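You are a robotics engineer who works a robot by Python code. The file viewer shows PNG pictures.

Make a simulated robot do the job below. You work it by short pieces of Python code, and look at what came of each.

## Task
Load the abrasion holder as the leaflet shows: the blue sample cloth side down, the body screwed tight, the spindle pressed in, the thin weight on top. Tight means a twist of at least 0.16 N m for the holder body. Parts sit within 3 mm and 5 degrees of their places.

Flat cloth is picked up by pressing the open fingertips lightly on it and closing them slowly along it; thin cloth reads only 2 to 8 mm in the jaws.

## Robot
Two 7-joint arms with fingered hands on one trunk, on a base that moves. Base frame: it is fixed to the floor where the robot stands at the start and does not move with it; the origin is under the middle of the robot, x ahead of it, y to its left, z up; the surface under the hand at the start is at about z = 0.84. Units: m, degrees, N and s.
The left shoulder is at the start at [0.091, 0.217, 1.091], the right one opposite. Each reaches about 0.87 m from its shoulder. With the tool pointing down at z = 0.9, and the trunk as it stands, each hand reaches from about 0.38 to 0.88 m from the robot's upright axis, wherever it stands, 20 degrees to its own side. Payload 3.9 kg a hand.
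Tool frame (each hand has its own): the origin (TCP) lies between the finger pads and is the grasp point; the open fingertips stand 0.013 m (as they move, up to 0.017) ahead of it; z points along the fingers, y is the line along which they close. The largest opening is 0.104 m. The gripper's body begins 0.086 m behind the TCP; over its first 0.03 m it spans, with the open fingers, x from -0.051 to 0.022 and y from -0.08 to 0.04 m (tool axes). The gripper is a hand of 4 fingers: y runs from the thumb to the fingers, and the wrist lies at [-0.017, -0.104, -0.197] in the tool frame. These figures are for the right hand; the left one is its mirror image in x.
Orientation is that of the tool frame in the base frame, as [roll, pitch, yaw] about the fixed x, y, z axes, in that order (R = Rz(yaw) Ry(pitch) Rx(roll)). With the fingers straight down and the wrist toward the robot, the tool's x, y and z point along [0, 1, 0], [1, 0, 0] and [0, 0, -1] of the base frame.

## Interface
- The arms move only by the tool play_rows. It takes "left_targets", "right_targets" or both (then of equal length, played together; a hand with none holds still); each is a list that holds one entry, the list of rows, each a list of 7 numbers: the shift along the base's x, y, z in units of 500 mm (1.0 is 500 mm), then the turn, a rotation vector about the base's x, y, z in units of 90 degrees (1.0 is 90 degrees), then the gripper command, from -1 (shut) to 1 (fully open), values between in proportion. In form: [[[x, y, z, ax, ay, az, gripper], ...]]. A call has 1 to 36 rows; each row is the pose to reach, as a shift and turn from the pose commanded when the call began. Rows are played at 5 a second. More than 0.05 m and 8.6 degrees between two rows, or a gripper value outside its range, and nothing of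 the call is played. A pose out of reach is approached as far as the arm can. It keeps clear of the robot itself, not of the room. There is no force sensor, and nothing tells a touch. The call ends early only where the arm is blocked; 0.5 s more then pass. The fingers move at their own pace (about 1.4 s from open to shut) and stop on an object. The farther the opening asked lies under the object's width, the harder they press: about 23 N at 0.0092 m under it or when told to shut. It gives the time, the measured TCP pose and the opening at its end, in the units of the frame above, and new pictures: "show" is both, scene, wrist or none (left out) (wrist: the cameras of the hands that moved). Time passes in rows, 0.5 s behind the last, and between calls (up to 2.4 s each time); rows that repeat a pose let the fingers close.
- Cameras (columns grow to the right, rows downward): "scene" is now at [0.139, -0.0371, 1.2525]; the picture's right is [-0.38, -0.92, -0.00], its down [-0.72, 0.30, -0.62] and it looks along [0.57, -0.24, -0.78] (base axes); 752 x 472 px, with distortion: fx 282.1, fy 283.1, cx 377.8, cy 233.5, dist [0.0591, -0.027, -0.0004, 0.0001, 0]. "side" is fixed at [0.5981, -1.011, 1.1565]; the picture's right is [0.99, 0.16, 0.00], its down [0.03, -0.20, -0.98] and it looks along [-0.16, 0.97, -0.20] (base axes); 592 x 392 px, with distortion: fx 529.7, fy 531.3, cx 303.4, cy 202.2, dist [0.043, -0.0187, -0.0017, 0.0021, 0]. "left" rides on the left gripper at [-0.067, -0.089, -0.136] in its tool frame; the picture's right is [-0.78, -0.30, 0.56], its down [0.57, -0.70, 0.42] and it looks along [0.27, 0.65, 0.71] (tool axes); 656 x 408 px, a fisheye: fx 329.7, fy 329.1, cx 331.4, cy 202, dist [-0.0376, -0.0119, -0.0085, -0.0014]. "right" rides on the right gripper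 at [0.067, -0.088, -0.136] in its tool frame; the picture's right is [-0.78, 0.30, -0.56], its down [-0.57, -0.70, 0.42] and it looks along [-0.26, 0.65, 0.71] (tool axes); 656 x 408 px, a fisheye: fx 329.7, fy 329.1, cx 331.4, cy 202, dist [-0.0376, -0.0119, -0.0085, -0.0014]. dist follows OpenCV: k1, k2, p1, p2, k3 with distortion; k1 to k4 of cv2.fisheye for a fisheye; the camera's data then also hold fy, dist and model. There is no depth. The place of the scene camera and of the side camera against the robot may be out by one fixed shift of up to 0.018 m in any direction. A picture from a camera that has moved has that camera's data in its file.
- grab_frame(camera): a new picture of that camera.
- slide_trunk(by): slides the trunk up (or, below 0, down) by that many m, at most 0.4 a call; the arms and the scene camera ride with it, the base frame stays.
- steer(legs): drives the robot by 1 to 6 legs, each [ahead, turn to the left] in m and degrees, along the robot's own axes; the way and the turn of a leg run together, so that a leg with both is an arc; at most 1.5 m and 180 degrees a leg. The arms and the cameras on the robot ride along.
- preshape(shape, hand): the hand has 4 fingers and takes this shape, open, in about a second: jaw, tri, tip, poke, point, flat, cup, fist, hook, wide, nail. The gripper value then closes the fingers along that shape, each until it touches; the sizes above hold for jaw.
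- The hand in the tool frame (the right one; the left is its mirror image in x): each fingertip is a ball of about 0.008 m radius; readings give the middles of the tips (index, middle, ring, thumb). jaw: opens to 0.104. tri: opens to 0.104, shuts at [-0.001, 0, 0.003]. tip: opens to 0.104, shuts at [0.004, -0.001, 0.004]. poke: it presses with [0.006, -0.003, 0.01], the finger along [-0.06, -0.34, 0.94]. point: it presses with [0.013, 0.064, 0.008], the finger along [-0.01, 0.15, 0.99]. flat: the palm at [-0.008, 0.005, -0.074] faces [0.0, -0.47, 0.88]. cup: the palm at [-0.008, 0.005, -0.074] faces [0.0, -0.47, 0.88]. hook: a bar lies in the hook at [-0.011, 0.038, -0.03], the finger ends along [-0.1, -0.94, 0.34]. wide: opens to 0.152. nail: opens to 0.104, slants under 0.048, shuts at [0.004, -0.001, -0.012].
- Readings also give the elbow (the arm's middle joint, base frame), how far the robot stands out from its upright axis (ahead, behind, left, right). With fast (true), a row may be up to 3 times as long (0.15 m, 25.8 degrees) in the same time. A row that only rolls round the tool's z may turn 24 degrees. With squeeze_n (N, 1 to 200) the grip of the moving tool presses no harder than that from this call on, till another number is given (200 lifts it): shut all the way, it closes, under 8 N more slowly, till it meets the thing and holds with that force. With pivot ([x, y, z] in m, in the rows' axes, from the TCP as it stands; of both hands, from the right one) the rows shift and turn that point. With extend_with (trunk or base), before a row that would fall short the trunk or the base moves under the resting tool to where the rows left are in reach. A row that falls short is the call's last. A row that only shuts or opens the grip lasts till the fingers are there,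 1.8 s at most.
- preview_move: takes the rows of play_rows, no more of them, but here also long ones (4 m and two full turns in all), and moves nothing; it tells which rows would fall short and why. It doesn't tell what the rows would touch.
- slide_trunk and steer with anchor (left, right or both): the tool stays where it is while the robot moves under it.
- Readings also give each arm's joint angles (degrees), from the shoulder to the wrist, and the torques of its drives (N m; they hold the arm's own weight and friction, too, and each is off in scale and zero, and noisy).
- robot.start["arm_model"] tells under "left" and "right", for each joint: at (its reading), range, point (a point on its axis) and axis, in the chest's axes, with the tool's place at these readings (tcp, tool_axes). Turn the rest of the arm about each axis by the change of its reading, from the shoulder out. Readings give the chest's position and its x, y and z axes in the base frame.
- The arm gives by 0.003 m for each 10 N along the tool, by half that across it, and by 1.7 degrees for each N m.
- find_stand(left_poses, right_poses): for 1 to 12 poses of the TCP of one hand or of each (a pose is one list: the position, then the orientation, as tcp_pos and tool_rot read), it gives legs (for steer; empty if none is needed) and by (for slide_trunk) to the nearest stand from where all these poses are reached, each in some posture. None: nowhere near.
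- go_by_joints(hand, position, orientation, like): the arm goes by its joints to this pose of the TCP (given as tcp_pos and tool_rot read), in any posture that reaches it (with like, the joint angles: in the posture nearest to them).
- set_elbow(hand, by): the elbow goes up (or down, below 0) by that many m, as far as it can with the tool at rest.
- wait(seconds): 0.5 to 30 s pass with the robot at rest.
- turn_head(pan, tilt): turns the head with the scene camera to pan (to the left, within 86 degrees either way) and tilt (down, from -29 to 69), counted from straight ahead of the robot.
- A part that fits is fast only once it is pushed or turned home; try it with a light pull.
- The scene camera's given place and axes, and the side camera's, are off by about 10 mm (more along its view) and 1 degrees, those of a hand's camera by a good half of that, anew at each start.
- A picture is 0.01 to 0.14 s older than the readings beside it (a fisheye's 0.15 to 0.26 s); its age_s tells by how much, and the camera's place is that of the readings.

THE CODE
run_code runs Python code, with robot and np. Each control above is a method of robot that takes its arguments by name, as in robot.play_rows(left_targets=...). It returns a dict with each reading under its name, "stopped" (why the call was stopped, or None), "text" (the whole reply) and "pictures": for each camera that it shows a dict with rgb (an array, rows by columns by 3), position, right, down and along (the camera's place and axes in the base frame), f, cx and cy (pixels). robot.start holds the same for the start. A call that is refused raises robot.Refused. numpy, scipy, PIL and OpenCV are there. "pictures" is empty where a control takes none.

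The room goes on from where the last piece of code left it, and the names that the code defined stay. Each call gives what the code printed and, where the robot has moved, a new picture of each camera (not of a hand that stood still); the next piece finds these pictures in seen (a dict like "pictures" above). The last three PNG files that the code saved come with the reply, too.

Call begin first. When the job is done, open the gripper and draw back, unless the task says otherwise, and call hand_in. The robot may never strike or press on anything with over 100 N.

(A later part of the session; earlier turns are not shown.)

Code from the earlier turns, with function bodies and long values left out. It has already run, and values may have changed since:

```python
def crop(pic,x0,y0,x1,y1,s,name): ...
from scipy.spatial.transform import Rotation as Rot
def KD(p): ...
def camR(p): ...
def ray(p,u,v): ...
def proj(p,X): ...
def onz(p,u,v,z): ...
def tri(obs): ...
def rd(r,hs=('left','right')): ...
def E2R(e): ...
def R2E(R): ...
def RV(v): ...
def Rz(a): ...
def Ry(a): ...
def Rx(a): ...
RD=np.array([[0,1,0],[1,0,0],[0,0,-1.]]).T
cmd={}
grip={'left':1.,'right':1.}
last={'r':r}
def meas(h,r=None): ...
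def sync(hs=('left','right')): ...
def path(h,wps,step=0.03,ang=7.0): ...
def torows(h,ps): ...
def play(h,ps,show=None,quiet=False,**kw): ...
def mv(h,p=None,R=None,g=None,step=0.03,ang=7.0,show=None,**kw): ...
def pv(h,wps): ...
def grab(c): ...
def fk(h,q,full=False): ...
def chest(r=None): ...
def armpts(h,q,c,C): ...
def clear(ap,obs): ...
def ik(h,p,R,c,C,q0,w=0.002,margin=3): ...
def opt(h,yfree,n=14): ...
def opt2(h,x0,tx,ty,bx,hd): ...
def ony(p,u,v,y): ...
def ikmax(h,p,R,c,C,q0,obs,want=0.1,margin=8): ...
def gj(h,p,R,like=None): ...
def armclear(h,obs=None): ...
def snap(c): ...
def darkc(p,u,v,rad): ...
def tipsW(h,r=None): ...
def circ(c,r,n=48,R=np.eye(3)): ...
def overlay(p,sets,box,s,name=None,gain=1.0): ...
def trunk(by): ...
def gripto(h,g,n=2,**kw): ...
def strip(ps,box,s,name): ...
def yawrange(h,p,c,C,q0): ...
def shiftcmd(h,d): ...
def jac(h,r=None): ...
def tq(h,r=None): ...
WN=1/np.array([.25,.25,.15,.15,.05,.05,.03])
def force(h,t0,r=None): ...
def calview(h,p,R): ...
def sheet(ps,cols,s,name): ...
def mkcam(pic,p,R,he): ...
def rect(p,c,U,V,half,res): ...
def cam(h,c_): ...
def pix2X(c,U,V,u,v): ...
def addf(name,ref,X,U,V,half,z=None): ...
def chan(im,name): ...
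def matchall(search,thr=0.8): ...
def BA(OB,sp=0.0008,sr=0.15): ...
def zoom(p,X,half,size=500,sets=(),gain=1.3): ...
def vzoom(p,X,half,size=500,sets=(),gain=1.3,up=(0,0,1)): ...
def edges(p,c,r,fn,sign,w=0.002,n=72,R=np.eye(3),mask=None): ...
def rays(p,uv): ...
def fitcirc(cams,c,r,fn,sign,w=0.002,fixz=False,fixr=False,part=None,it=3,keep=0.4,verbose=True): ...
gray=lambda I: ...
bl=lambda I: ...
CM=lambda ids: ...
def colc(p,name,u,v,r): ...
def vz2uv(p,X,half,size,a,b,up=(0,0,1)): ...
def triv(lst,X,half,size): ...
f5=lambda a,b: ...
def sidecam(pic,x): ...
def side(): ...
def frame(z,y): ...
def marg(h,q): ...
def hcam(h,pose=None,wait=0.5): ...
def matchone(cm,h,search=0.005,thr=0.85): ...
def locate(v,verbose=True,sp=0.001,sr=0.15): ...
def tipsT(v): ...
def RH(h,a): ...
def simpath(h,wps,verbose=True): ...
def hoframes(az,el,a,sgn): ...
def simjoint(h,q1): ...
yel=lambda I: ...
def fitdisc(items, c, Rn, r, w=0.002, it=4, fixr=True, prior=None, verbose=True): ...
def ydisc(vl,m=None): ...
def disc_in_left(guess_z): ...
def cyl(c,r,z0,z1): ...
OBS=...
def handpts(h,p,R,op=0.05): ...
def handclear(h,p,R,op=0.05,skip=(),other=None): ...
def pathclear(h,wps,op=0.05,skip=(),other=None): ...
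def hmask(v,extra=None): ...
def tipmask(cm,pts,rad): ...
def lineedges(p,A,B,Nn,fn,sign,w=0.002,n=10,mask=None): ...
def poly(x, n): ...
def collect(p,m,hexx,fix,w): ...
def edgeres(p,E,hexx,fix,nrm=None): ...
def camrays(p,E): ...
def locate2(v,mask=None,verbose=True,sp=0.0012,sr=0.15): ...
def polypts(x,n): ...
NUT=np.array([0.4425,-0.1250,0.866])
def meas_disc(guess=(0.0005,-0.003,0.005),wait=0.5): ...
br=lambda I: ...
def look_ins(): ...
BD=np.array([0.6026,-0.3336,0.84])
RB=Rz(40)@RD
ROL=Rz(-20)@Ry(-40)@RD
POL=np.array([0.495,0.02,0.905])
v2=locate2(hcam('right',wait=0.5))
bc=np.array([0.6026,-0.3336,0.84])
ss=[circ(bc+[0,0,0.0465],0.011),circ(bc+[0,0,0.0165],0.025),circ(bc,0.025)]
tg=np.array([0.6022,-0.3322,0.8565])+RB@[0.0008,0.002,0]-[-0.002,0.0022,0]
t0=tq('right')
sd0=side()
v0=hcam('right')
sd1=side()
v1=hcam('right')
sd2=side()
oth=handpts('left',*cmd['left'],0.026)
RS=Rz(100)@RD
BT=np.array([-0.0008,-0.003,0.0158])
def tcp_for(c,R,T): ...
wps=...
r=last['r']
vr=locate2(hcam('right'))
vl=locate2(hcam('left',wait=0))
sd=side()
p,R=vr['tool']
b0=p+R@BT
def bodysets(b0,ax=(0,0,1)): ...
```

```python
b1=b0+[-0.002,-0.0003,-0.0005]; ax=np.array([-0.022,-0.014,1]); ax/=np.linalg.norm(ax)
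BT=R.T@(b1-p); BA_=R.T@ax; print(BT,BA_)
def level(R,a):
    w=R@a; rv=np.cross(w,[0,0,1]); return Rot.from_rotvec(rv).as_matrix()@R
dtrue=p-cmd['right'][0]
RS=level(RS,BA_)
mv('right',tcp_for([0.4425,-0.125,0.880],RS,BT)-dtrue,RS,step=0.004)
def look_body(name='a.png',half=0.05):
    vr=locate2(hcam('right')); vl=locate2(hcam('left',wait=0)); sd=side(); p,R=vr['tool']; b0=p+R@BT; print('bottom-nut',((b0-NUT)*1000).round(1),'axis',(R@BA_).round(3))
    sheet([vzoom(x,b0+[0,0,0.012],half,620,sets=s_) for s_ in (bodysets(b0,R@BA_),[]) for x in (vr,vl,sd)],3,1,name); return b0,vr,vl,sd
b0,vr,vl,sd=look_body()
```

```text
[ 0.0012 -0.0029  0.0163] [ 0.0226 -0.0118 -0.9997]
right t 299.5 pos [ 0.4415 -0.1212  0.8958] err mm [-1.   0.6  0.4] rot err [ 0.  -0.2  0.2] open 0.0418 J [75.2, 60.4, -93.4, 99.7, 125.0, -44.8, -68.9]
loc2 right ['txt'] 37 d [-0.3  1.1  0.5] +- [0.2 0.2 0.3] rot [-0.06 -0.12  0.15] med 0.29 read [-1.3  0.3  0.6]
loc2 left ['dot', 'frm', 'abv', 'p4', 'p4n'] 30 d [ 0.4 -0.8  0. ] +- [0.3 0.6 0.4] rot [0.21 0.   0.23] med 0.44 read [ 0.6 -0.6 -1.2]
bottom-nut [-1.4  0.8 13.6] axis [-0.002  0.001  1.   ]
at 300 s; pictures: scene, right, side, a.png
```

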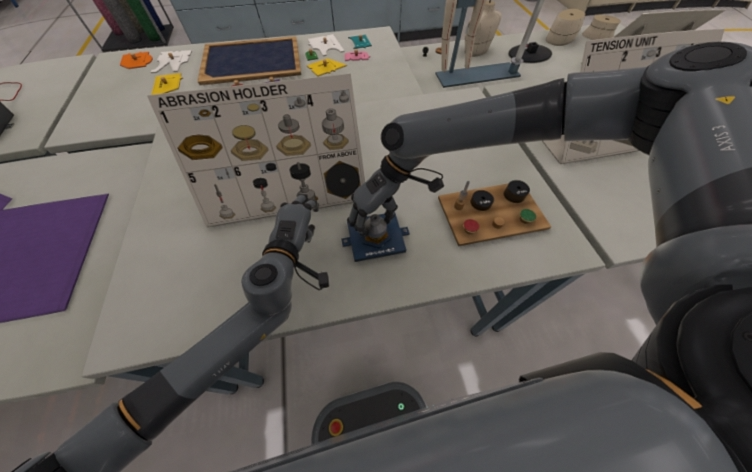

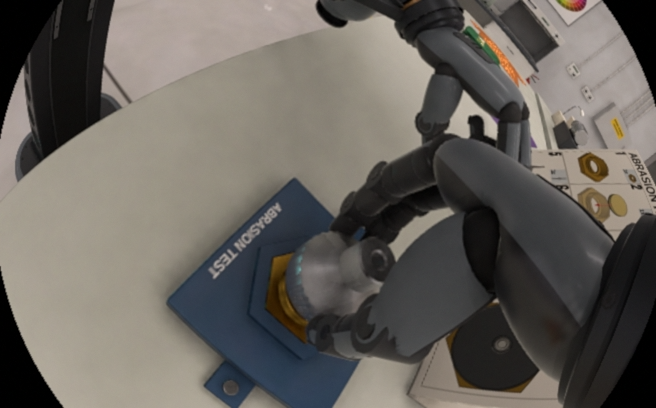

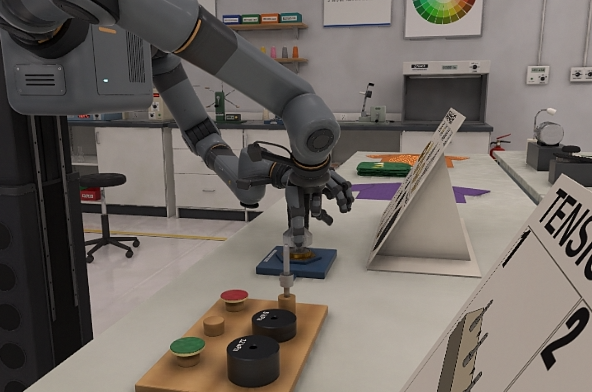

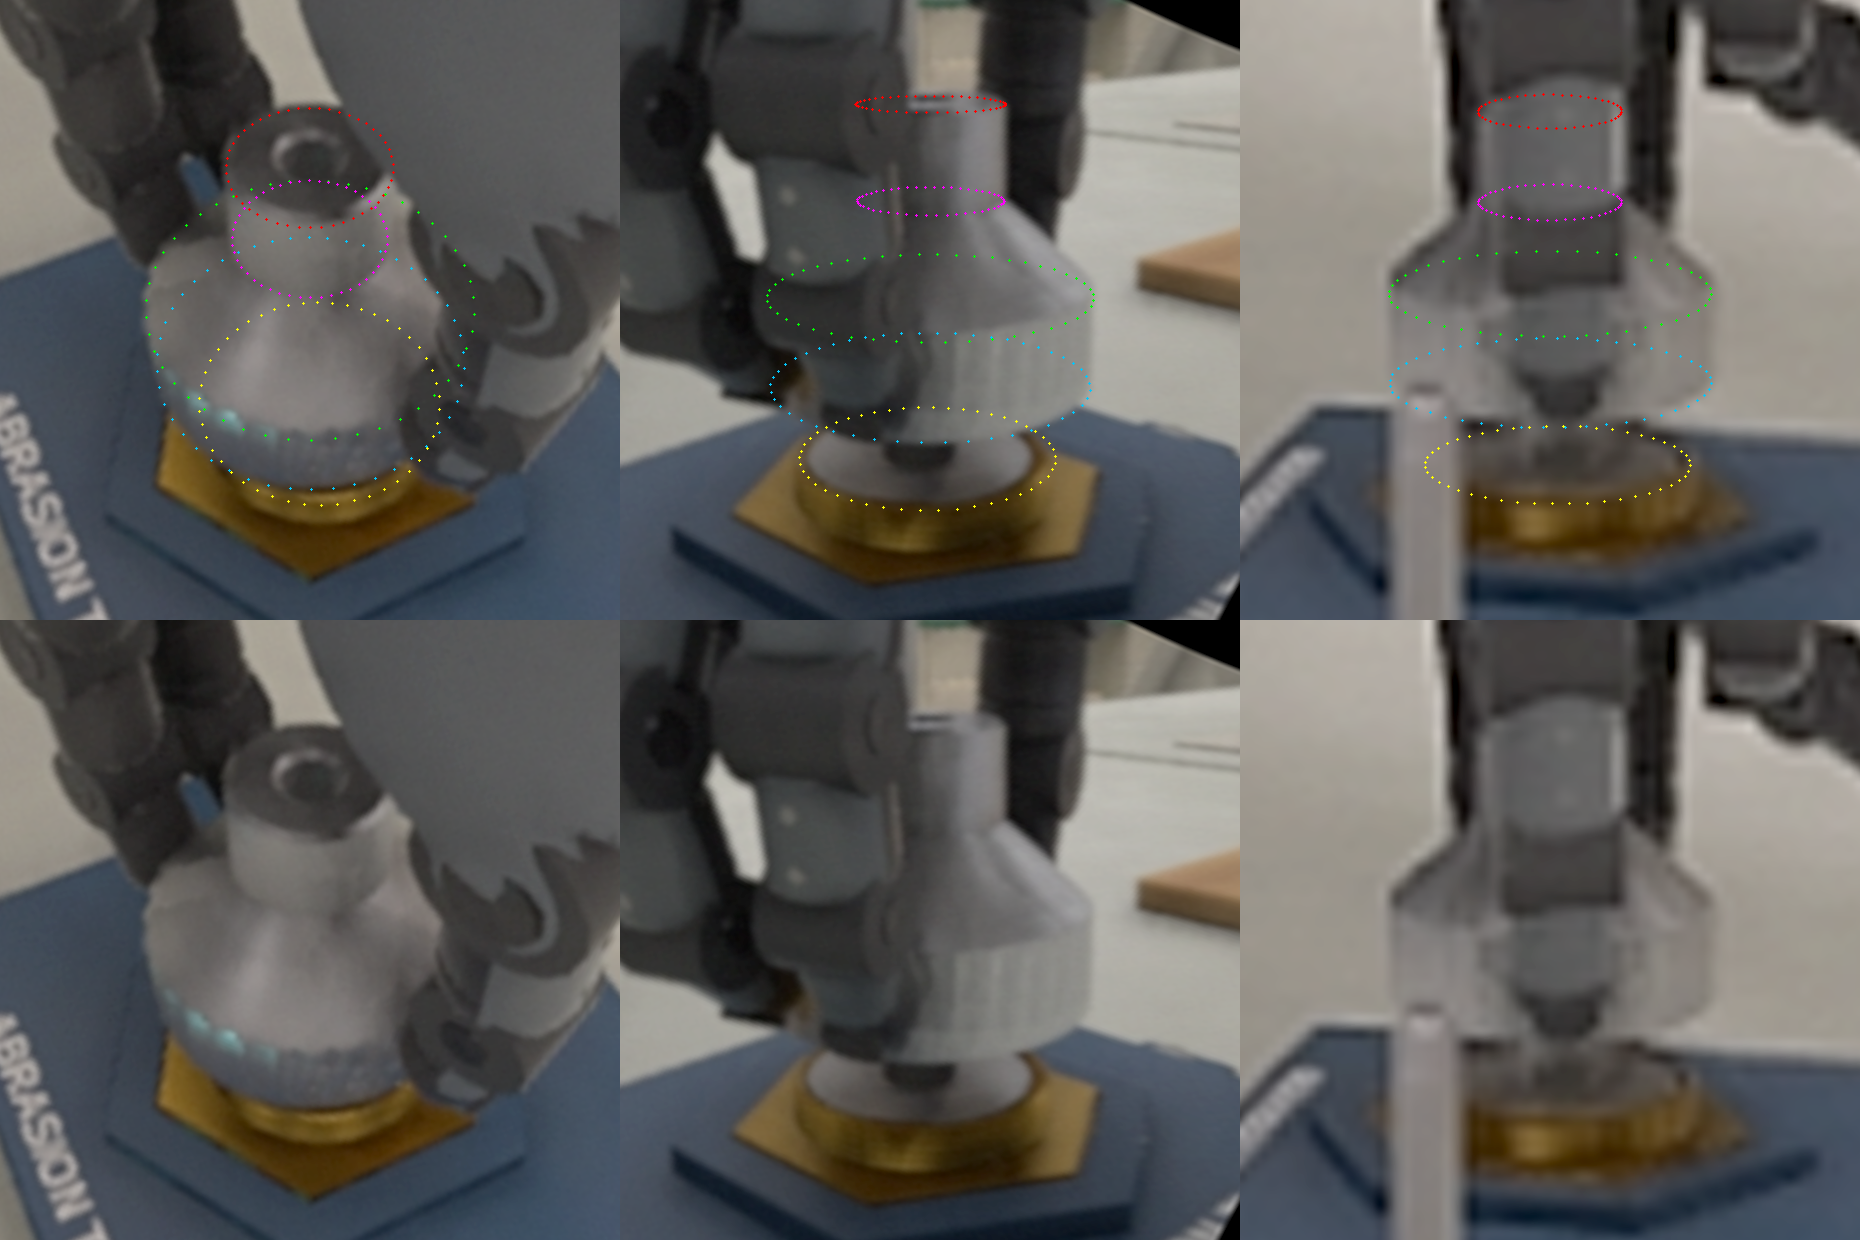

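```python
mv('right',cmd['right'][0]+[0.0014,-0.0008,-0.002],None)
t0=tq('right')
def wrench(h,t0,r=None):
    J=jac(h,r); return -np.linalg.lstsq((J*WN).T,(tq(h,r)-t0)*WN,rcond=None)[0]
for k in range(4):
    r=mv('right',cmd['right'][0]+[0,0,-0.0021],None,quiet=True); F=force('right',t0); print(cmd['right'][0][2].round(4),r['right_tcp_pos'],F.round(1),wrench('right',t0).round(2))
    if F[2]>3: break
b0,vr,vl,sd=look_body()
```

```text
right t 300.6 pos [ 0.4427 -0.1234  0.8951] err mm [-1.2 -0.8  1.7] rot err [0.1 0.2 0.2] open 0.0418 J [74.6, 59.8, -92.9, 98.4, 125.6, -45.6, -69.6]
0.8913 [0.4436, -0.1221, 0.8916] [-0.5 -0.1  0.3] [-0.55 -0.21  0.45  0.06 -0.01  0.05]
0.8892 [0.4428, -0.1216, 0.8887] [-0.5  0.   0.6] [-1.1  -0.1   1.   -0.   -0.15 -0.01]
0.8871 [0.443, -0.1237, 0.8888] [-0.3 -0.1 -0. ] [ 0.07 -0.56 -0.17  0.21  0.12  0.08]
0.885 [0.4428, -0.1234, 0.8858] [-0.3 -0.1  0.5] [ 0.52 -0.32  0.2   0.21  0.22  0.16]
loc2 right ['txt'] 34 d [-1.   0.6 -0.1] +- [0.1 0.2 0.3] rot [-0.01  0.    0.09] med 0.19 read [-1.1 -0.7  0.9]
loc2 left ['dot', 'frm', 'abv', 'p4', 'p4n'] 24 d [ 0.4 -0.8 -0.1] +- [0.3 0.4 0.4] rot [0.1  0.02 0.14] med 0.42 read [ 0.6 -0.6 -1.1]
bottom-nut [-0.7 -0.4  2.6] axis [0. 0. 1.]
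at 303 s; pictures: scene, right, side, a.png
```

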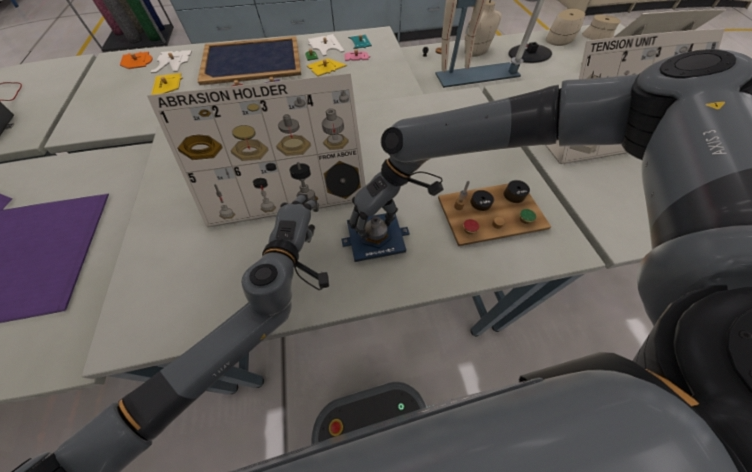

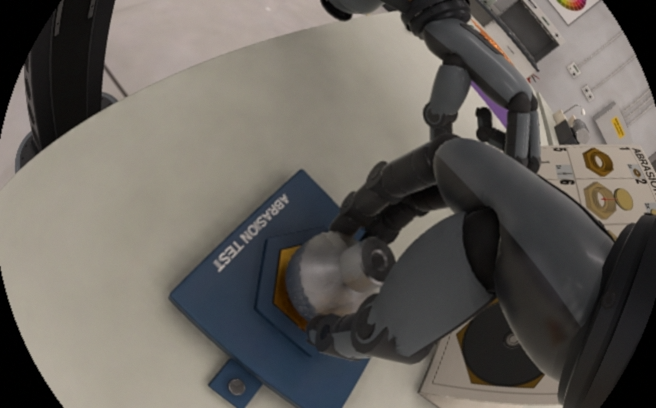

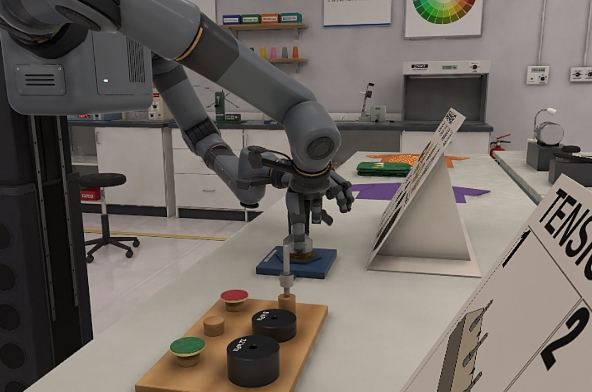

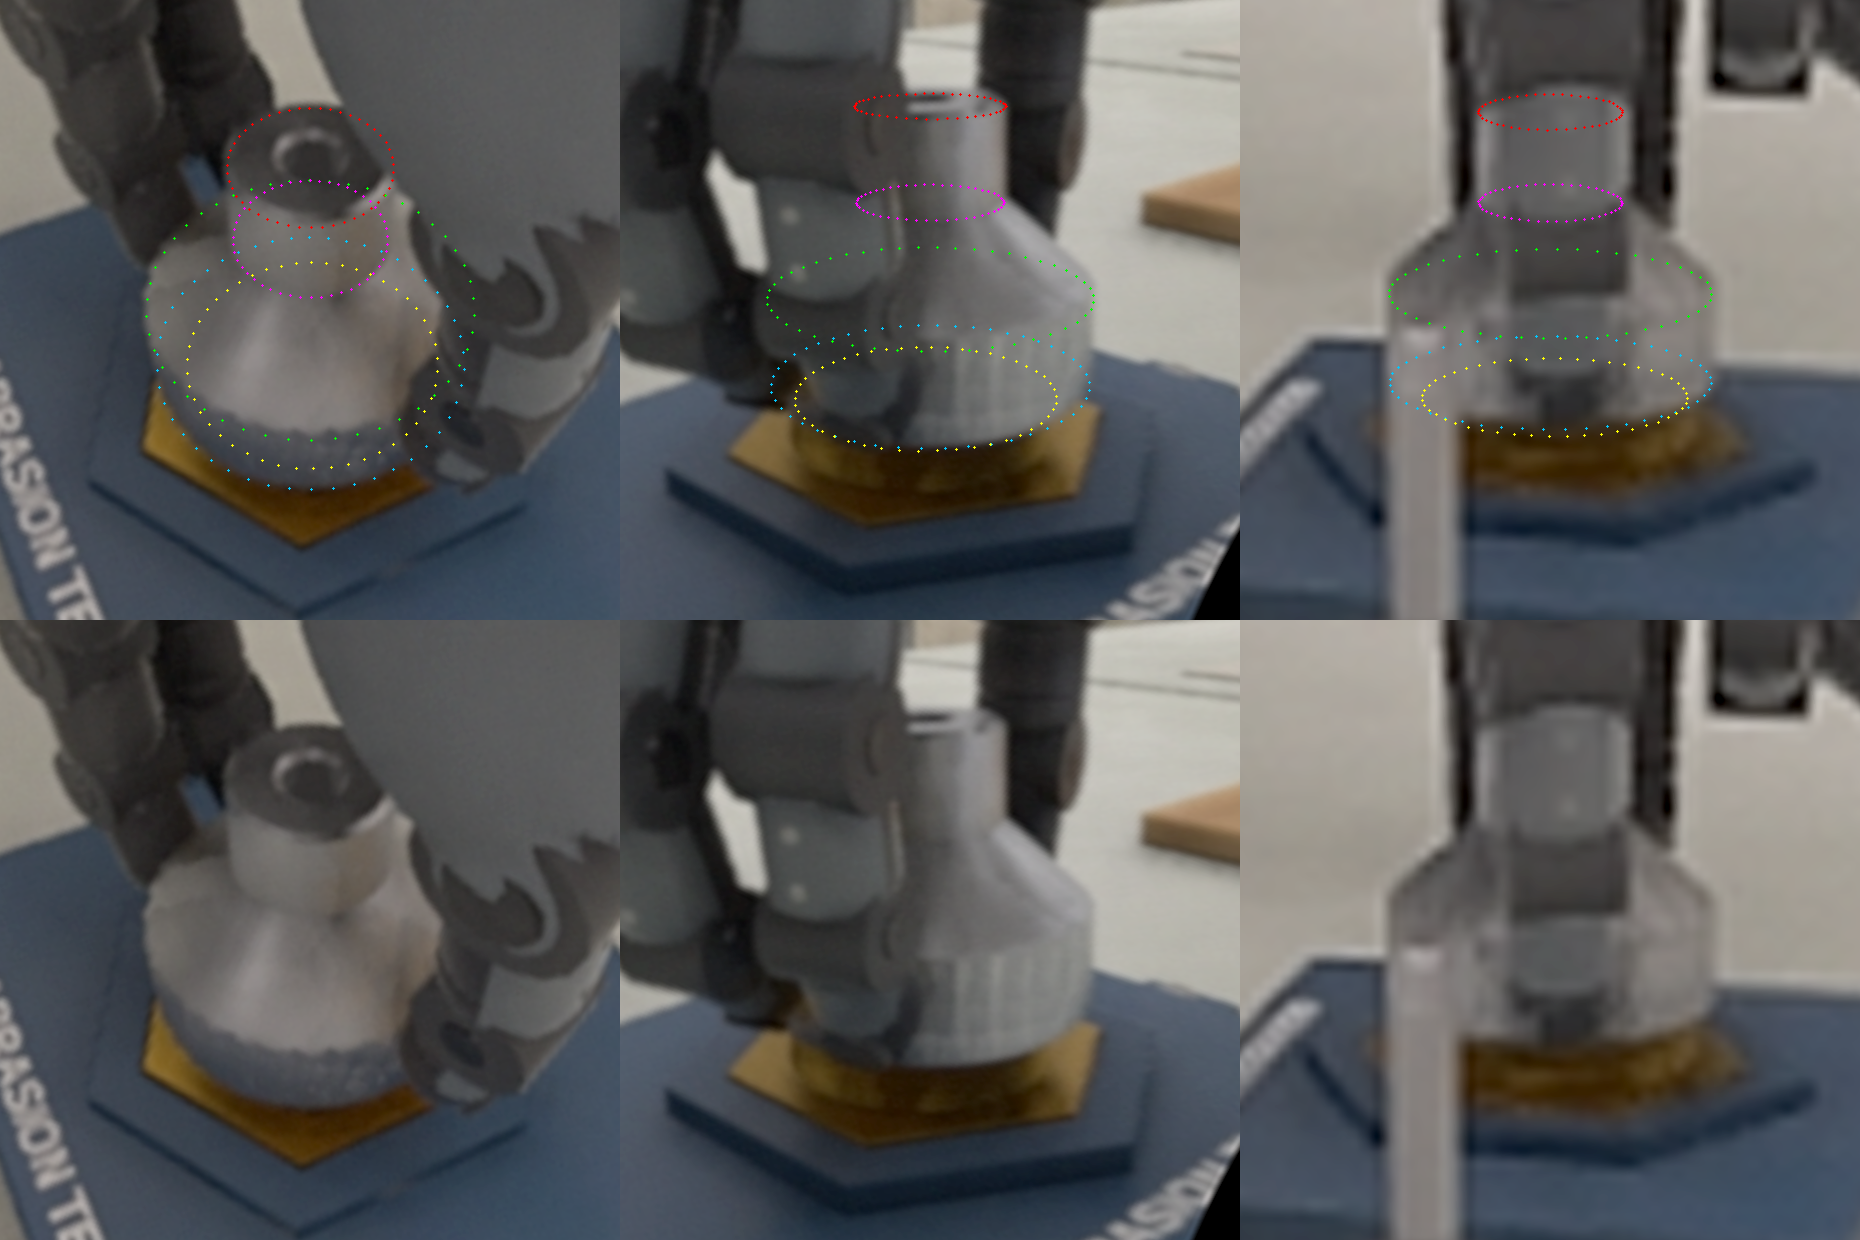

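```python
def tqavg(h,n=4):
    a=[tq(h)]
    for i in range(n-1): last['r']=robot.wait(seconds=0.5); a.append(tq(h))
    return np.mean(a,0),np.std(a,0)
mv('right',cmd['right'][0]+[0.0006,0.0004,-0.001],None)
t0,s0=tqavg('right',5); print(t0,s0)
for k in range(8):
    r=mv('right',cmd['right'][0]+[0,0,-0.0012],None,quiet=True); F=force('right',t0); print(cmd['right'][0][2].round(4),r['right_tcp_pos'],F.round(1),wrench('right',t0).round(2),r['right_fingertips'][0],r['right_fingertips'][3])
    if F[2]>4.5: break
b0,vr,vl,sd=look_body()
```

```text
right t 303.6 pos [ 0.4429 -0.122   0.884 ] err mm [-1.6  0.2  0. ] rot err [0.1 0.1 0.3] open 0.0418 J [73.5, 58.9, -92.9, 97.5, 125.1, -45.1, -70.2]
[17.252  5.73   8.66  -0.014 -0.186  0.122  0.182] [0.1797 0.2054 0.0322 0.0864 0.0301 0.0407 0.024 ]
0.8828 [0.4438, -0.1227, 0.8819] [-0.3 -0.4  1. ] [-0.78 -0.87  1.24  0.12 -0.09 -0.03] [0.0087, 0.0277, 0.0047] [0.0, -0.0334, 0.0027]
0.8816 [0.4428, -0.1226, 0.882] [ 0.2  0.8 -0.2] [ 0.38  1.45 -0.34 -0.25  0.01 -0.02] [0.0087, 0.0277, 0.0047] [0.0, -0.0334, 0.0027]
0.8804 [0.4435, -0.1233, 0.88] [-0.1  0.4  0.8] [ 0.69  1.57  0.29 -0.35  0.16  0.02] [0.0087, 0.0277, 0.0047] [0.0, -0.0334, 0.0027]
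0.8792 [0.4435, -0.1233, 0.8801] [-0.2  0.7  1. ] [ 0.24  1.36  0.74 -0.18  0.08  0.05] [0.0087, 0.0277, 0.0047] [0.0, -0.0334, 0.0027]
0.878 [0.4435, -0.1233, 0.8797] [-0.4 -0.2  4. ] [-4.35 -1.37  5.91 -0.06 -0.95 -0.51] [0.0087, 0.0277, 0.0047] [0.0, -0.0334, 0.0027]
0.8768 [0.4436, -0.1232, 0.8795] [-1.2 -0.7  6.2] [-3.07 -1.73  7.05  0.15 -0.43 -0.27] [0.0087, 0.0277, 0.0047] [0.0, -0.0334, 0.0027]
loc2 right ['txt'] 38 d [-0.6  0.8  3. ] +- [0.1 0.2 0.3] rot [-0.01  0.01  0.09] med 0.22 read [-1.  -1.   2.7]
loc2 left ['dot', 'frm', 'abv', 'p4', 'p4n'] 18 d [ 0.2 -0.5 -0.1] +- [0.2 0.4 0.4] rot [ 0.04 -0.07  0.  ] med 0.26 read [ 0.1 -0.7 -0.9]
bottom-nut [ 0.3  0.2 -2.4] axis [0. 0. 1.]
at 309 s; pictures: scene, right, side, a.png
```

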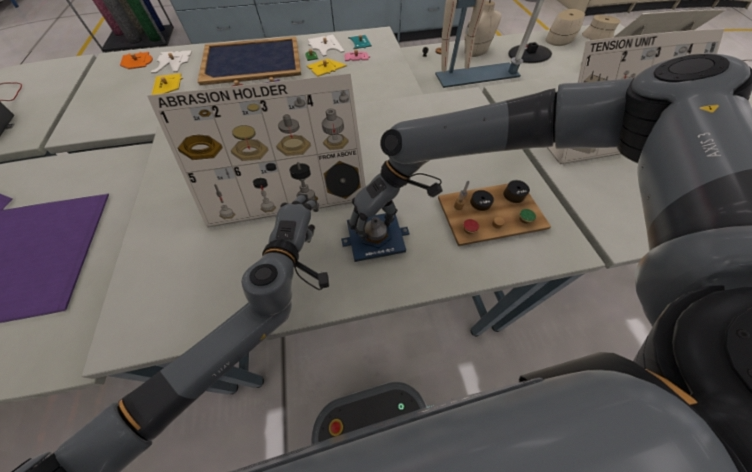

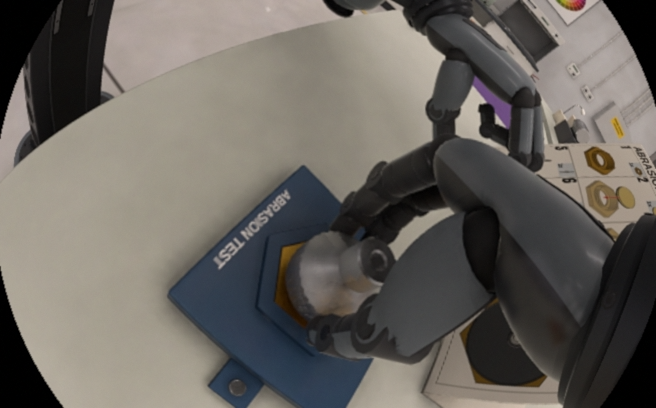

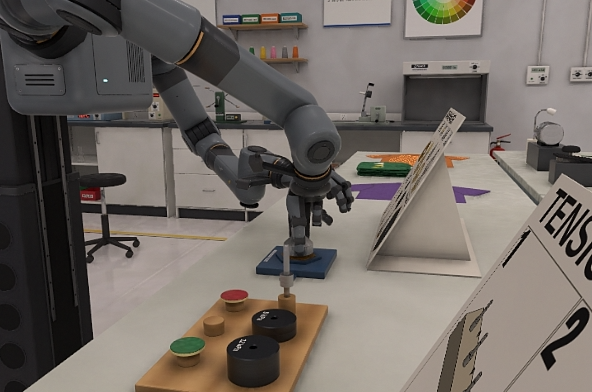

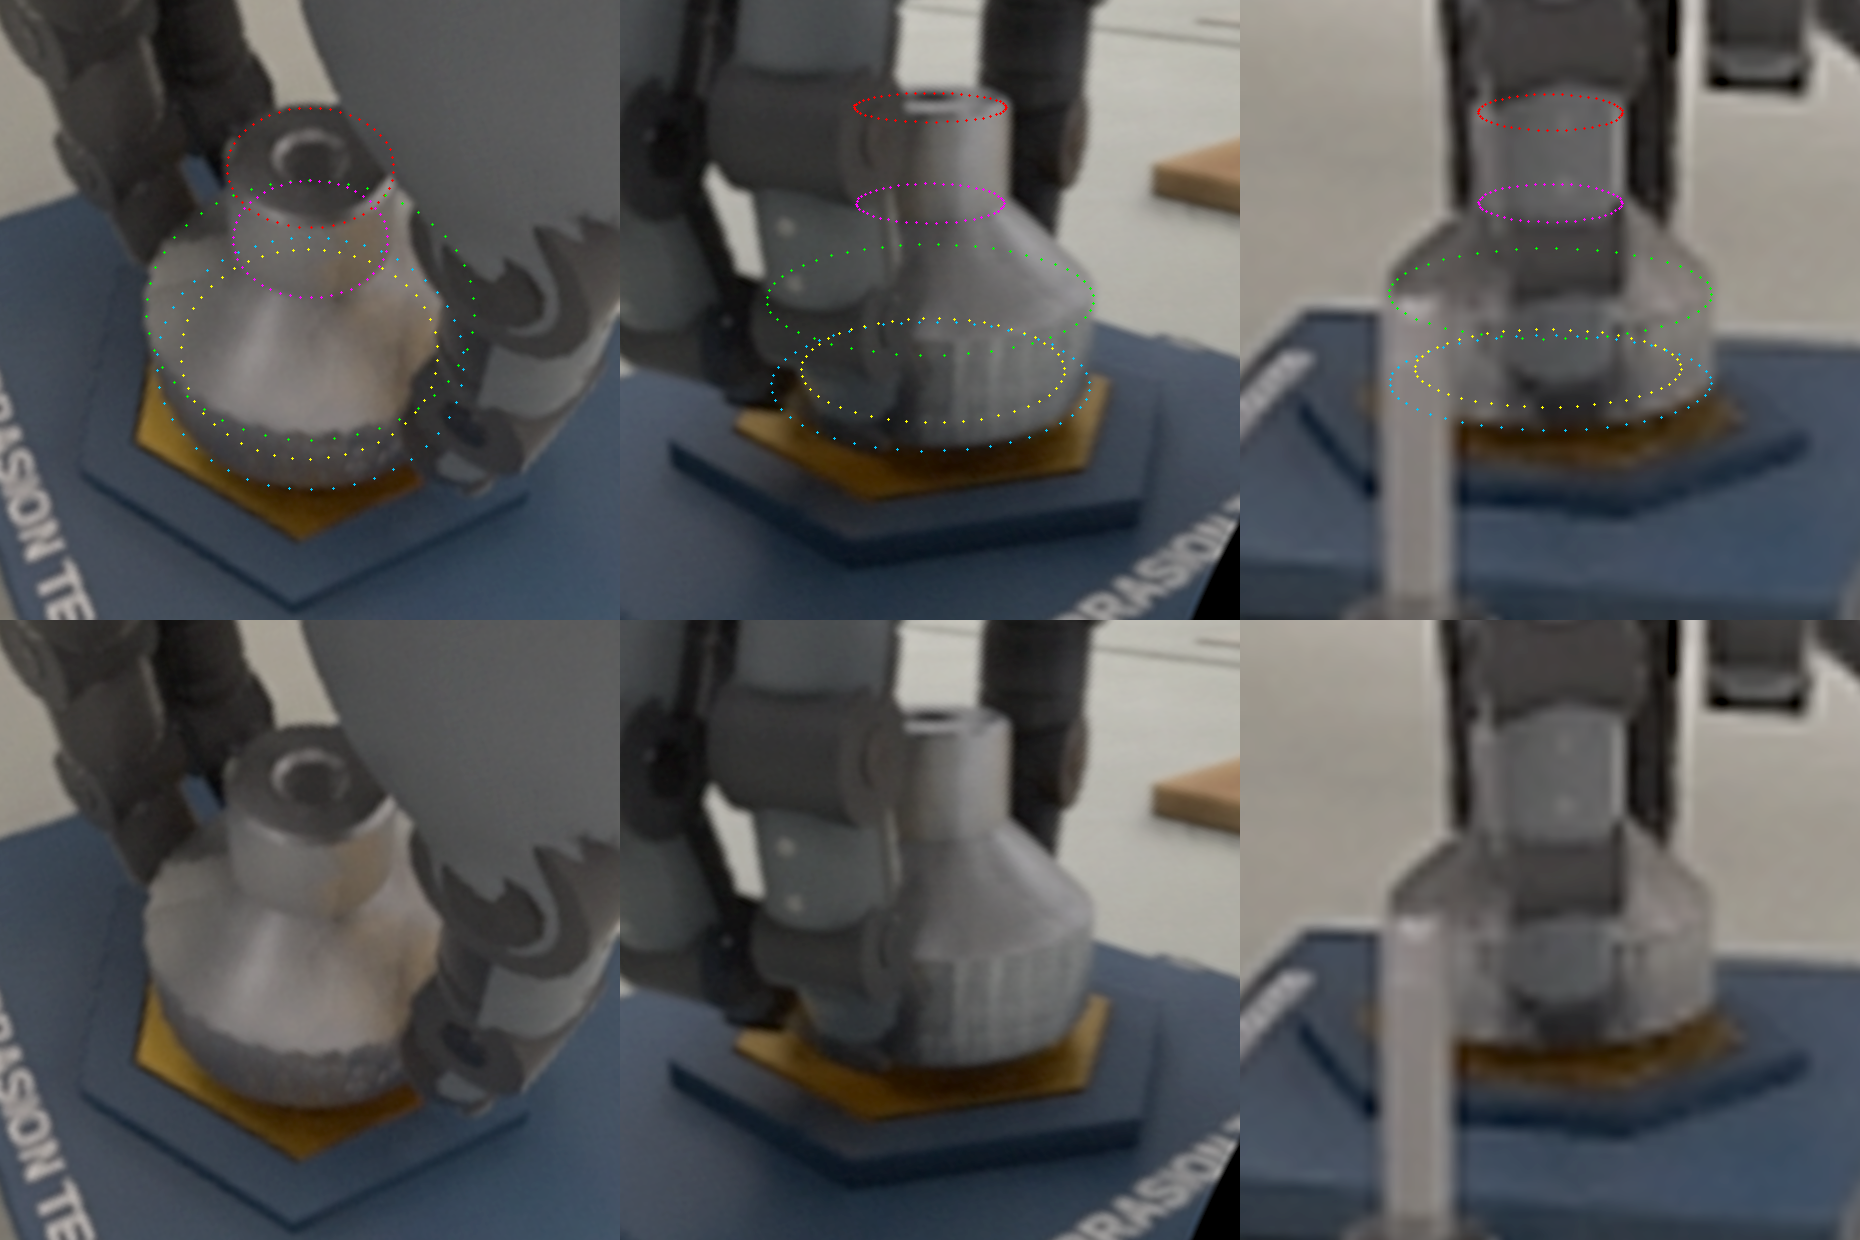

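```python
def twist_path(h,T,deg,dz=0,st=5.0,g=None):
    p0,R0=cmd[h]; c=p0+R0@T; n=max(1,int(np.ceil(abs(deg)/st)))
    return [(c+[0,0,dz*i/n]-Rz(deg*i/n)@R0@T,Rz(deg*i/n)@R0,grip[h] if g is None else g) for i in range(1,n+1)]
def yawof(h): y=cmd[h][1][:,1]; return np.degrees(np.arctan2(y[1],y[0]))
ps=twist_path('right',BT,-110,st=10); print(robot.preview_move(right_targets=[torows('right',ps)])['text'])
print([ (p_[1],handclear('right',p_[0],p_[1],0.045,('nut',),oth)) [1] for p_ in ps[-3:]])
shots=[]
for k in range(5):
    r=play('right',twist_path('right',BT,-22,dz=-0.0001,st=4),quiet=True)
    vr=locate2(hcam('right'),verbose=False); p,R=vr['tool']; b0=p+R@BT; vl=hcam('left',wait=0)
    print(round(yawof('right')),'b',((b0-NUT)*1000).round(1),'d',((p-cmd['right'][0])*1000).round(1),'roterr',np.degrees(Rot.from_matrix(R@cmd['right'][1].T).as_rotvec()).round(1),'tq',tq('right'),'J',r['right_joint angles'],r['right_fingertips'][0],r['right_fingertips'][3])
    shots.append((vr,vl))
    if r['stopped']: break
sheet([vzoom(s_[1],NUT+[0,0,0.012],0.045,380) for s_ in shots]+[s_[0]['rgb'][210:340,270:400].repeat(3,0).repeat(3,1)[:380,:380] for s_ in shots],5,1,'a.png')
```

```text
every row is in reach
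right fingertips at the last pose, as now bent (base frame): [[0.475, -0.124, 0.873], [0.469, -0.143, 0.872], [0.437, -0.158, 0.94], [0.412, -0.122, 0.875]]
[{'table': 0.022, 'other': 0.054}, {'table': 0.022, 'other': 0.048}, {'table': 0.022, 'other': 0.047}]
78 b [ 1.1  0.7 -2.9] d [0.1 1.3 2.7] roterr [ 0.  -0.1  0.1] tq [14.91  5.39  7.06 -1.43 -0.84  0.63  0.04] J [79.1, 62.5, -104.8, 106.7, 113.8, -24.0, -41.4] [0.0093, 0.0276, 0.0043] [0.0, -0.0334, 0.0027]
56 b [ 1.3  0.8 -2.8] d [0.3 1.4 2.9] roterr [ 0.1 -0.1  0.1] tq [15.08  3.41  2.41 -2.89 -0.34  0.27  0.03] J [110.2, 42.8, -145.2, 112.6, 130.2, 12.6, -17.7] [0.0093, 0.0276, 0.0043] [0.0002, -0.0339, 0.0027]
34 b [ 1.3  0.2 -3. ] d [0.3 0.9 2.8] roterr [0.2 0.  3.6] tq [15.21  3.85  2.04 -3.45 -0.34  0.72  0.04] J [114.0, 34.9, -147.1, 112.4, 163.6, 20.4, -26.7] [0.0093, 0.0276, 0.0043] [0.0002, -0.0339, 0.0027]
12 b [ 0.7 -1.2 -6.4] d [-0.2 -0.6 -0.5] roterr [0. 0. 0.] tq [14.61  4.2   0.97 -3.99 -0.32  0.89 -0.04] J [113.2, 36.0, -146.7, 112.4, 164.1, 21.3, -25.8] [0.0093, 0.0276, 0.0043] [-0.0002, -0.0343, 0.0034]
-10 b [ 1.1 -1.4 -5.7] d [ 0.2 -0.8  0.3] roterr [ 0. -0. -0.] tq [14.41  4.49  0.75 -4.24 -0.37  1.01 -0.05] J [112.9, 36.4, -146.5, 112.3, 164.8, 21.4, -24.5] [0.0093, 0.0276, 0.0043] [0.001, -0.0348, 0.0023]
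at 317 s; pictures: scene, right, side, a.png
```

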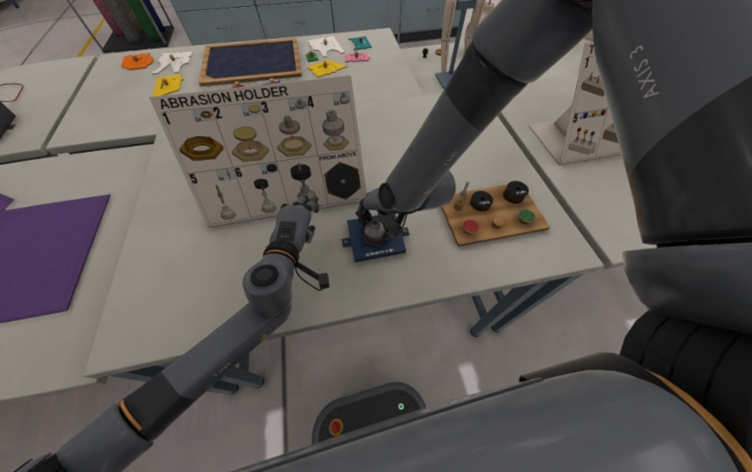

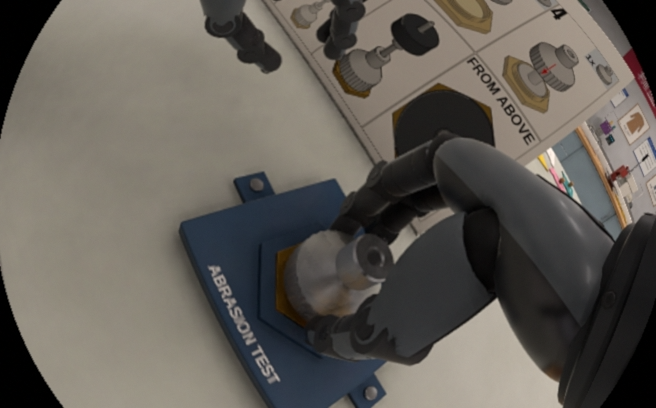

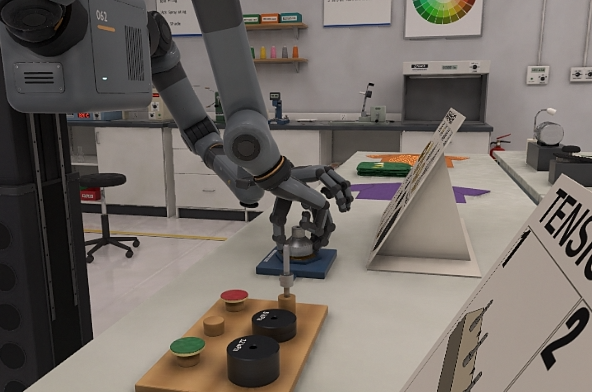

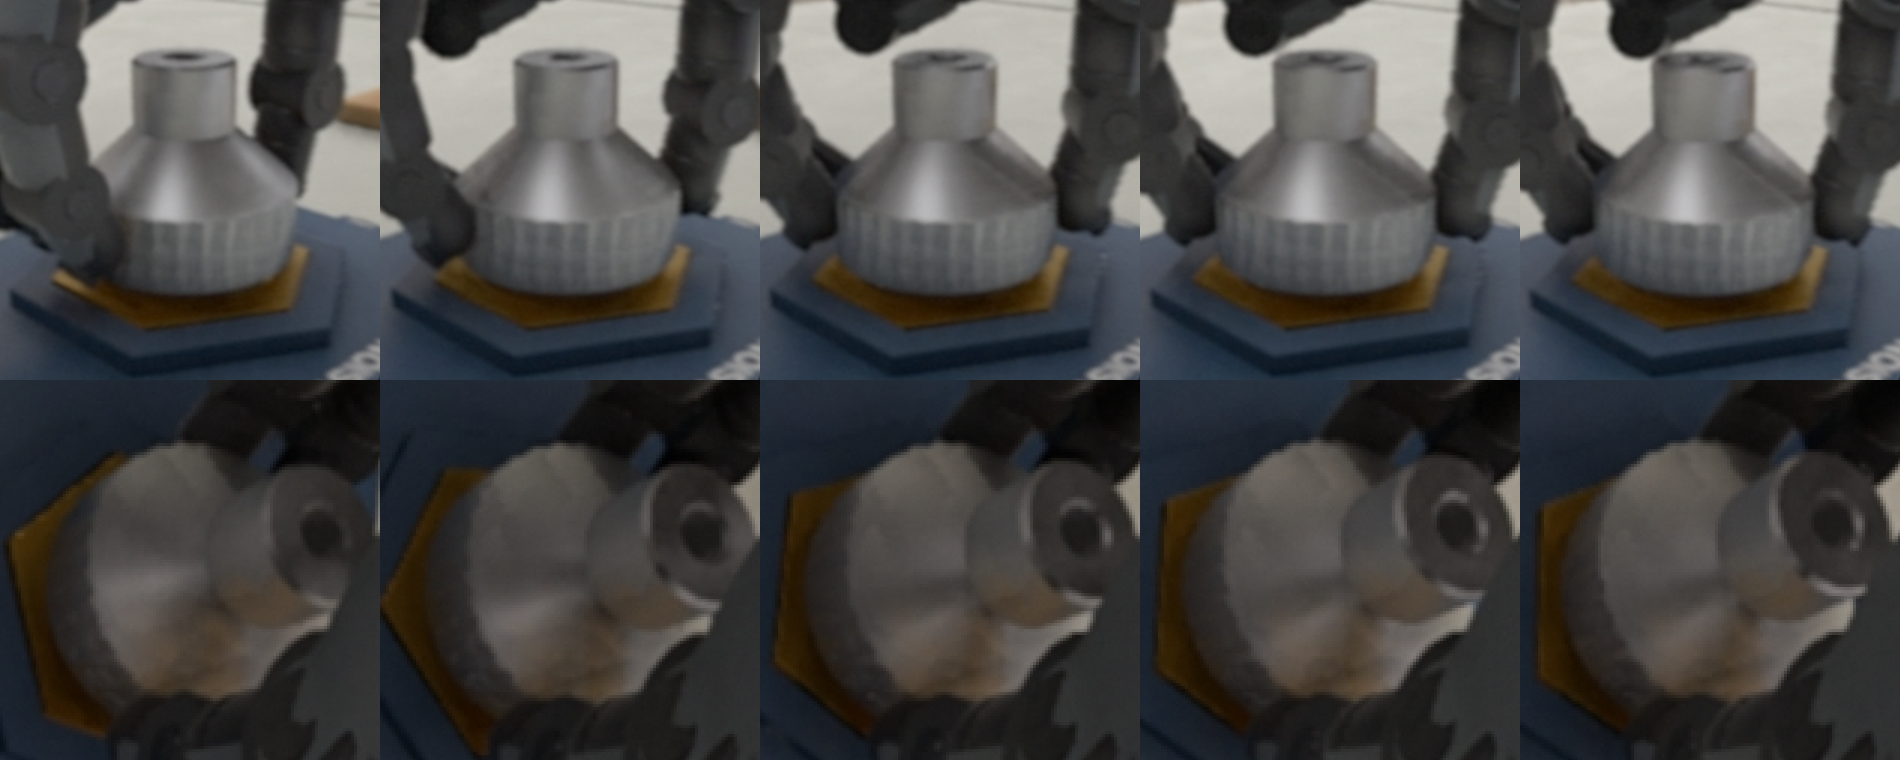

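```python
print(r['text'])
last['r']=robot.wait(seconds=0.5); pm,Rm=meas('right'); print(pm,R2E(Rm),cmd['right'][0],R2E(cmd['right'][1]))
vr=locate2(hcam('right',pose=(pm,Rm))); p,R=vr['tool']; print(p,R2E(R),((p+R@BT-NUT)*1000).round(1),R@BA_)
```

```text
time_s: 316.9
left_tcp_pos: [0.4947, 0.019, 0.9058]
left_tool_rot: [139.9, 0.0, 70.1]
left_opening: 0.026
left_shape: tri
left_fingertips: [[-0.0088, 0.0218, 0.0035], [0.0116, 0.0219, 0.0049], [0.0303, -0.0064, -0.0545], [0.0001, -0.0231, 0.0029]]
left_joint angles: [10.6, 34.7, -53.6, 98.9, -56.5, -32.7, 93.3]
left_joint torques: [7.59, 1.01, 4.37, 9.87, -0.58, -0.03, 0.04]
left_elbow: [0.0877, 0.3681, 1.0295]
right_tcp_pos: [0.4469, -0.125, 0.8786]
right_tool_rot: [179.8, -4.1, 123.1]
right_opening: 0.0428
right_shape: tri
right_fingertips: [[0.0093, 0.0276, 0.0043], [-0.0116, 0.0239, 0.004], [-0.0291, -0.004, -0.0647], [0.001, -0.0348, 0.0023]]
right_joint angles: [112.9, 36.4, -146.5, 112.3, 164.8, 21.4, -24.5]
right_joint torques: [14.44, 4.86, 0.78, -4.14, -0.26, 1.06, -0.08]
right_elbow: [0.2894, -0.2667, 1.4061]
right hand out of reach, approached as far as the arm can: row 2 (row 2: joint 3, 5 at its end (1 is at the shoulder); short by 0.002 m and 6.0 degrees)
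right joints allow a turn about the tool's z of: [0.0, -200.0]
trunk travel left (down, up): [-0.725, 0.215]
robot x, y, heading: [-0.06, 0.004, -0.8]
stands out: [0.593, 0.235, 0.444, 0.328]
chest position: [-0.0608, 0.004, 1.2732]
chest axes: [[0.9999, -0.0155, 0.0016], [0.0155, 0.9999, -0.0005], [-0.0016, 0.0005, 1.0]]
head pan, tilt: [-15.1, 58.0]
[ 0.4469 -0.125   0.8787] [179.8  -4.1 123.1] [ 0.4463 -0.1277  0.8763] [-179.3258   -1.2945   79.9924]
loc2 right ['txt', 'scL', 'frm', 'abv', 'p4', 'p4n', 'fin'] 30 d [ 0.9 -0.4  0.1] +- [0.2 0.1 0.3] rot [ 0.05 -0.07  0.  ] med 0.19 read [ 0.   0.2 -0.1]
[ 0.4478 -0.1254  0.8788] [179.7154  -4.1049 123.1103] [ 1.6  0.  -3.4] [ 0.0128 -0.0502  0.9987]
at 318 s; pictures: scene, side
```

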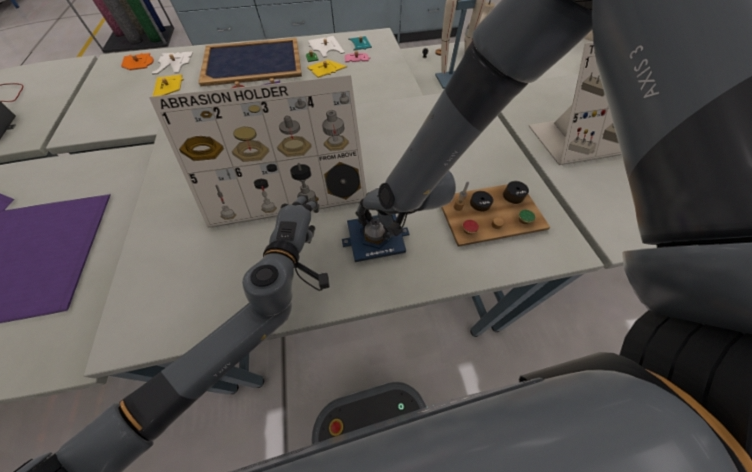

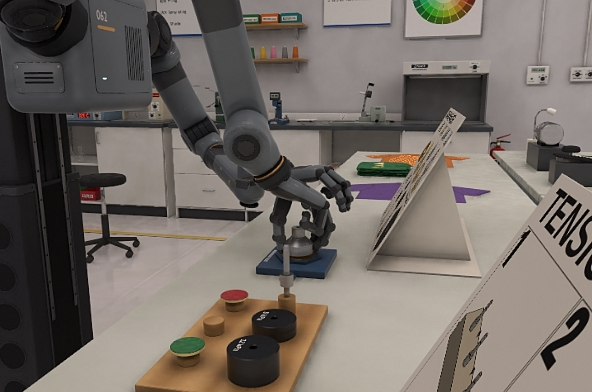

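```python
def play(h,ps,show=None,quiet=False,**kw):
    r=None
    for i in range(0,len(ps),36):
        ch=ps[i:i+36]; a={h+'_targets':[torows(h,ch)]}; a.update(kw)
        if show and i+36>=len(ps): a['show']=show
        r=robot.play_rows(**a); last['r']=r; grip[h]=ch[-1][2]
        short=[l for l in r['text'].split('\n') if 'out of reach' in l or 'short' in l or 'blocked' in l]
        if r['stopped'] or short:
            print('STOPPED',r['stopped'],short); sync([h]); raise RuntimeError('move fell short')
        cmd[h]=(ch[-1][0].copy(),ch[-1][1].copy())
    if not quiet:
        p,R=meas(h)
        print(h,'t',r['time_s'],'pos',p,'err mm',np.round((p-ps[-1][0])*1000,1),'rot err',np.round(np.degrees(Rot.from_matrix(R@ps[-1][1].T).as_rotvec()),1),'open',r[h+'_opening'],'J',r[h+'_joint angles'])
    return r
cmd['right']=(p.copy(),R.copy())
gripto('right',0.3,n=2)
mv('right',cmd['right'][0]+[0,0,0.02],None,step=0.007)
mv('right',cmd['right'][0]+[0,0,0.05],Rz(50)@RD,step=0.01,ang=3)
vl=locate2(hcam('left')); sd=side(); b0=np.array([0.4425,-0.125,0.863])
sheet([vzoom(x,b0+[0,0,0.018],0.045,620,sets=bodysets(b0)) for x in (vl,sd)],2,1,'a.png')
for cz in (1.27,1.17,1.10):
  c=np.array([-0.06,0.004,cz]); C=chest()[1]
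  for q0 in ([40,55,-50,105,100,-60,-60],[20,40,-25,105,80,-70,-50]):
    q=np.array(q0); out=[]
    for yaw in (110,90,70,50,30,10,-10,-30):
        q,e,ea=ik('right',np.array([0.4425,-0.125,0.878]),Rz(yaw)@RD,c,C,q,w=0.01,margin=1)
        if yaw in (110,50,10,-30): _,_,ap=armpts('right',q,c,C); out.append((yaw,np.round(q).astype(int).tolist(),round(e,3),round(float(ap[8,2]),2)))
    print(cz,out)
```

```text
right grip 0.3 t 320.0 open 0.0667 tips [[0.0111, 0.0413, 0.004], [-0.0112, 0.0398, 0.004], [-0.0298, -0.0069, -0.054], [-0.0002, -0.0431, 0.0029]]
right t 321.7 pos [ 0.4508 -0.1274  0.8942] err mm [ 3.  -2.  -4.6] rot err [ 0.6 -0.2 -0. ] open 0.0666 J [115.2, 38.3, -146.7, 113.9, 164.4, 20.5, -24.2]
right t 323.9 pos [ 0.4514 -0.1263  0.9439] err mm [ 3.6 -0.9 -4.9] rot err [ 0.2 -0.3 -0.1] open 0.0666 J [121.7, 46.8, -146.0, 118.3, 150.2, 9.8, -29.0]
loc2 left ['dot', 'frm', 'abv', 'p4', 'p4n'] 32 d [-0.  -1.3 -0.1] +- [0.3 0.4 0.4] rot [ 0.22 -0.04  0.43] med 0.38 read [-0.2 -1.3  0.3]
1.27 [(110, [44, 51, -54, 95, 100, -70, -72], np.float64(0.0), 1.15), (50, [21, 54, -46, 117, 49, -50, 4], np.float64(0.0), 1.11), (10, [10, 39, -43, 118, 9, -68, 46], np.float64(0.0), 1.04), (-30, [11, 22, -44, 109, -13, -93, 76], np.float64(0.0), 1.0)]
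1.27 [(110, [31, 38, -34, 94, 84, -86, -71], np.float64(0.0), 1.08), (50, [8, 33, -27, 115, 42, -68, -13], np.float64(0.0), 1.03), (10, [0, 17, -30, 116, 0, -73, 25], np.float64(0.0), 0.99), (-30, [1, 3, -32, 106, -29, -87, 59], np.float64(0.0), 0.98)]
1.17 [(110, [49, 57, -48, 104, 106, -76, -64], np.float64(0.0), 1.09), (50, [31, 65, -45, 127, 60, -55, 11], np.float64(0.0), 1.07), (10, [25, 54, -46, 131, 25, -77, 57], np.float64(0.0), 1.01), (-30, [29, 38, -50, 124, 9, -107, 88], np.float64(0.0), 0.97)]
1.17 [(110, [35, 42, -28, 103, 90, -93, -61], np.float64(0.0), 1.01), (50, [15, 40, -24, 125, 50, -77, -3], np.float64(0.0), 0.96), (10, [12, 30, -31, 128, 13, -87, 35], np.float64(0.0), 0.92), (-30, [16, 17, -38, 119, -13, -107, 66], np.float64(0.0), 0.91)]
1.1 [(110, [53, 60, -44, 106, 111, -81, -59], np.float64(0.0), 1.05), (50, [40, 72, -43, 131, 71, -57, 14], np.float64(0.0), 1.05), (10, [38, 64, -47, 136, 38, -79, 63], np.float64(0.0), 1.01), (-30, [44, 48, -53, 131, 28, -112, 98], np.float64(0.0), 0.97)]
1.1 [(110, [40, 44, -24, 106, 96, -98, -55], np.float64(0.0), 0.96), (50, [23, 45, -21, 129, 58, -82, 3], np.float64(0.0), 0.92), (10, [22, 38, -30, 133, 25, -95, 43], np.float64(0.0), 0.89), (-30, [39, 44, -49, 130, 23, -114, 93], np.float64(0.0), 0.95)]
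at 324 s; pictures: scene, right, side, a.png
```

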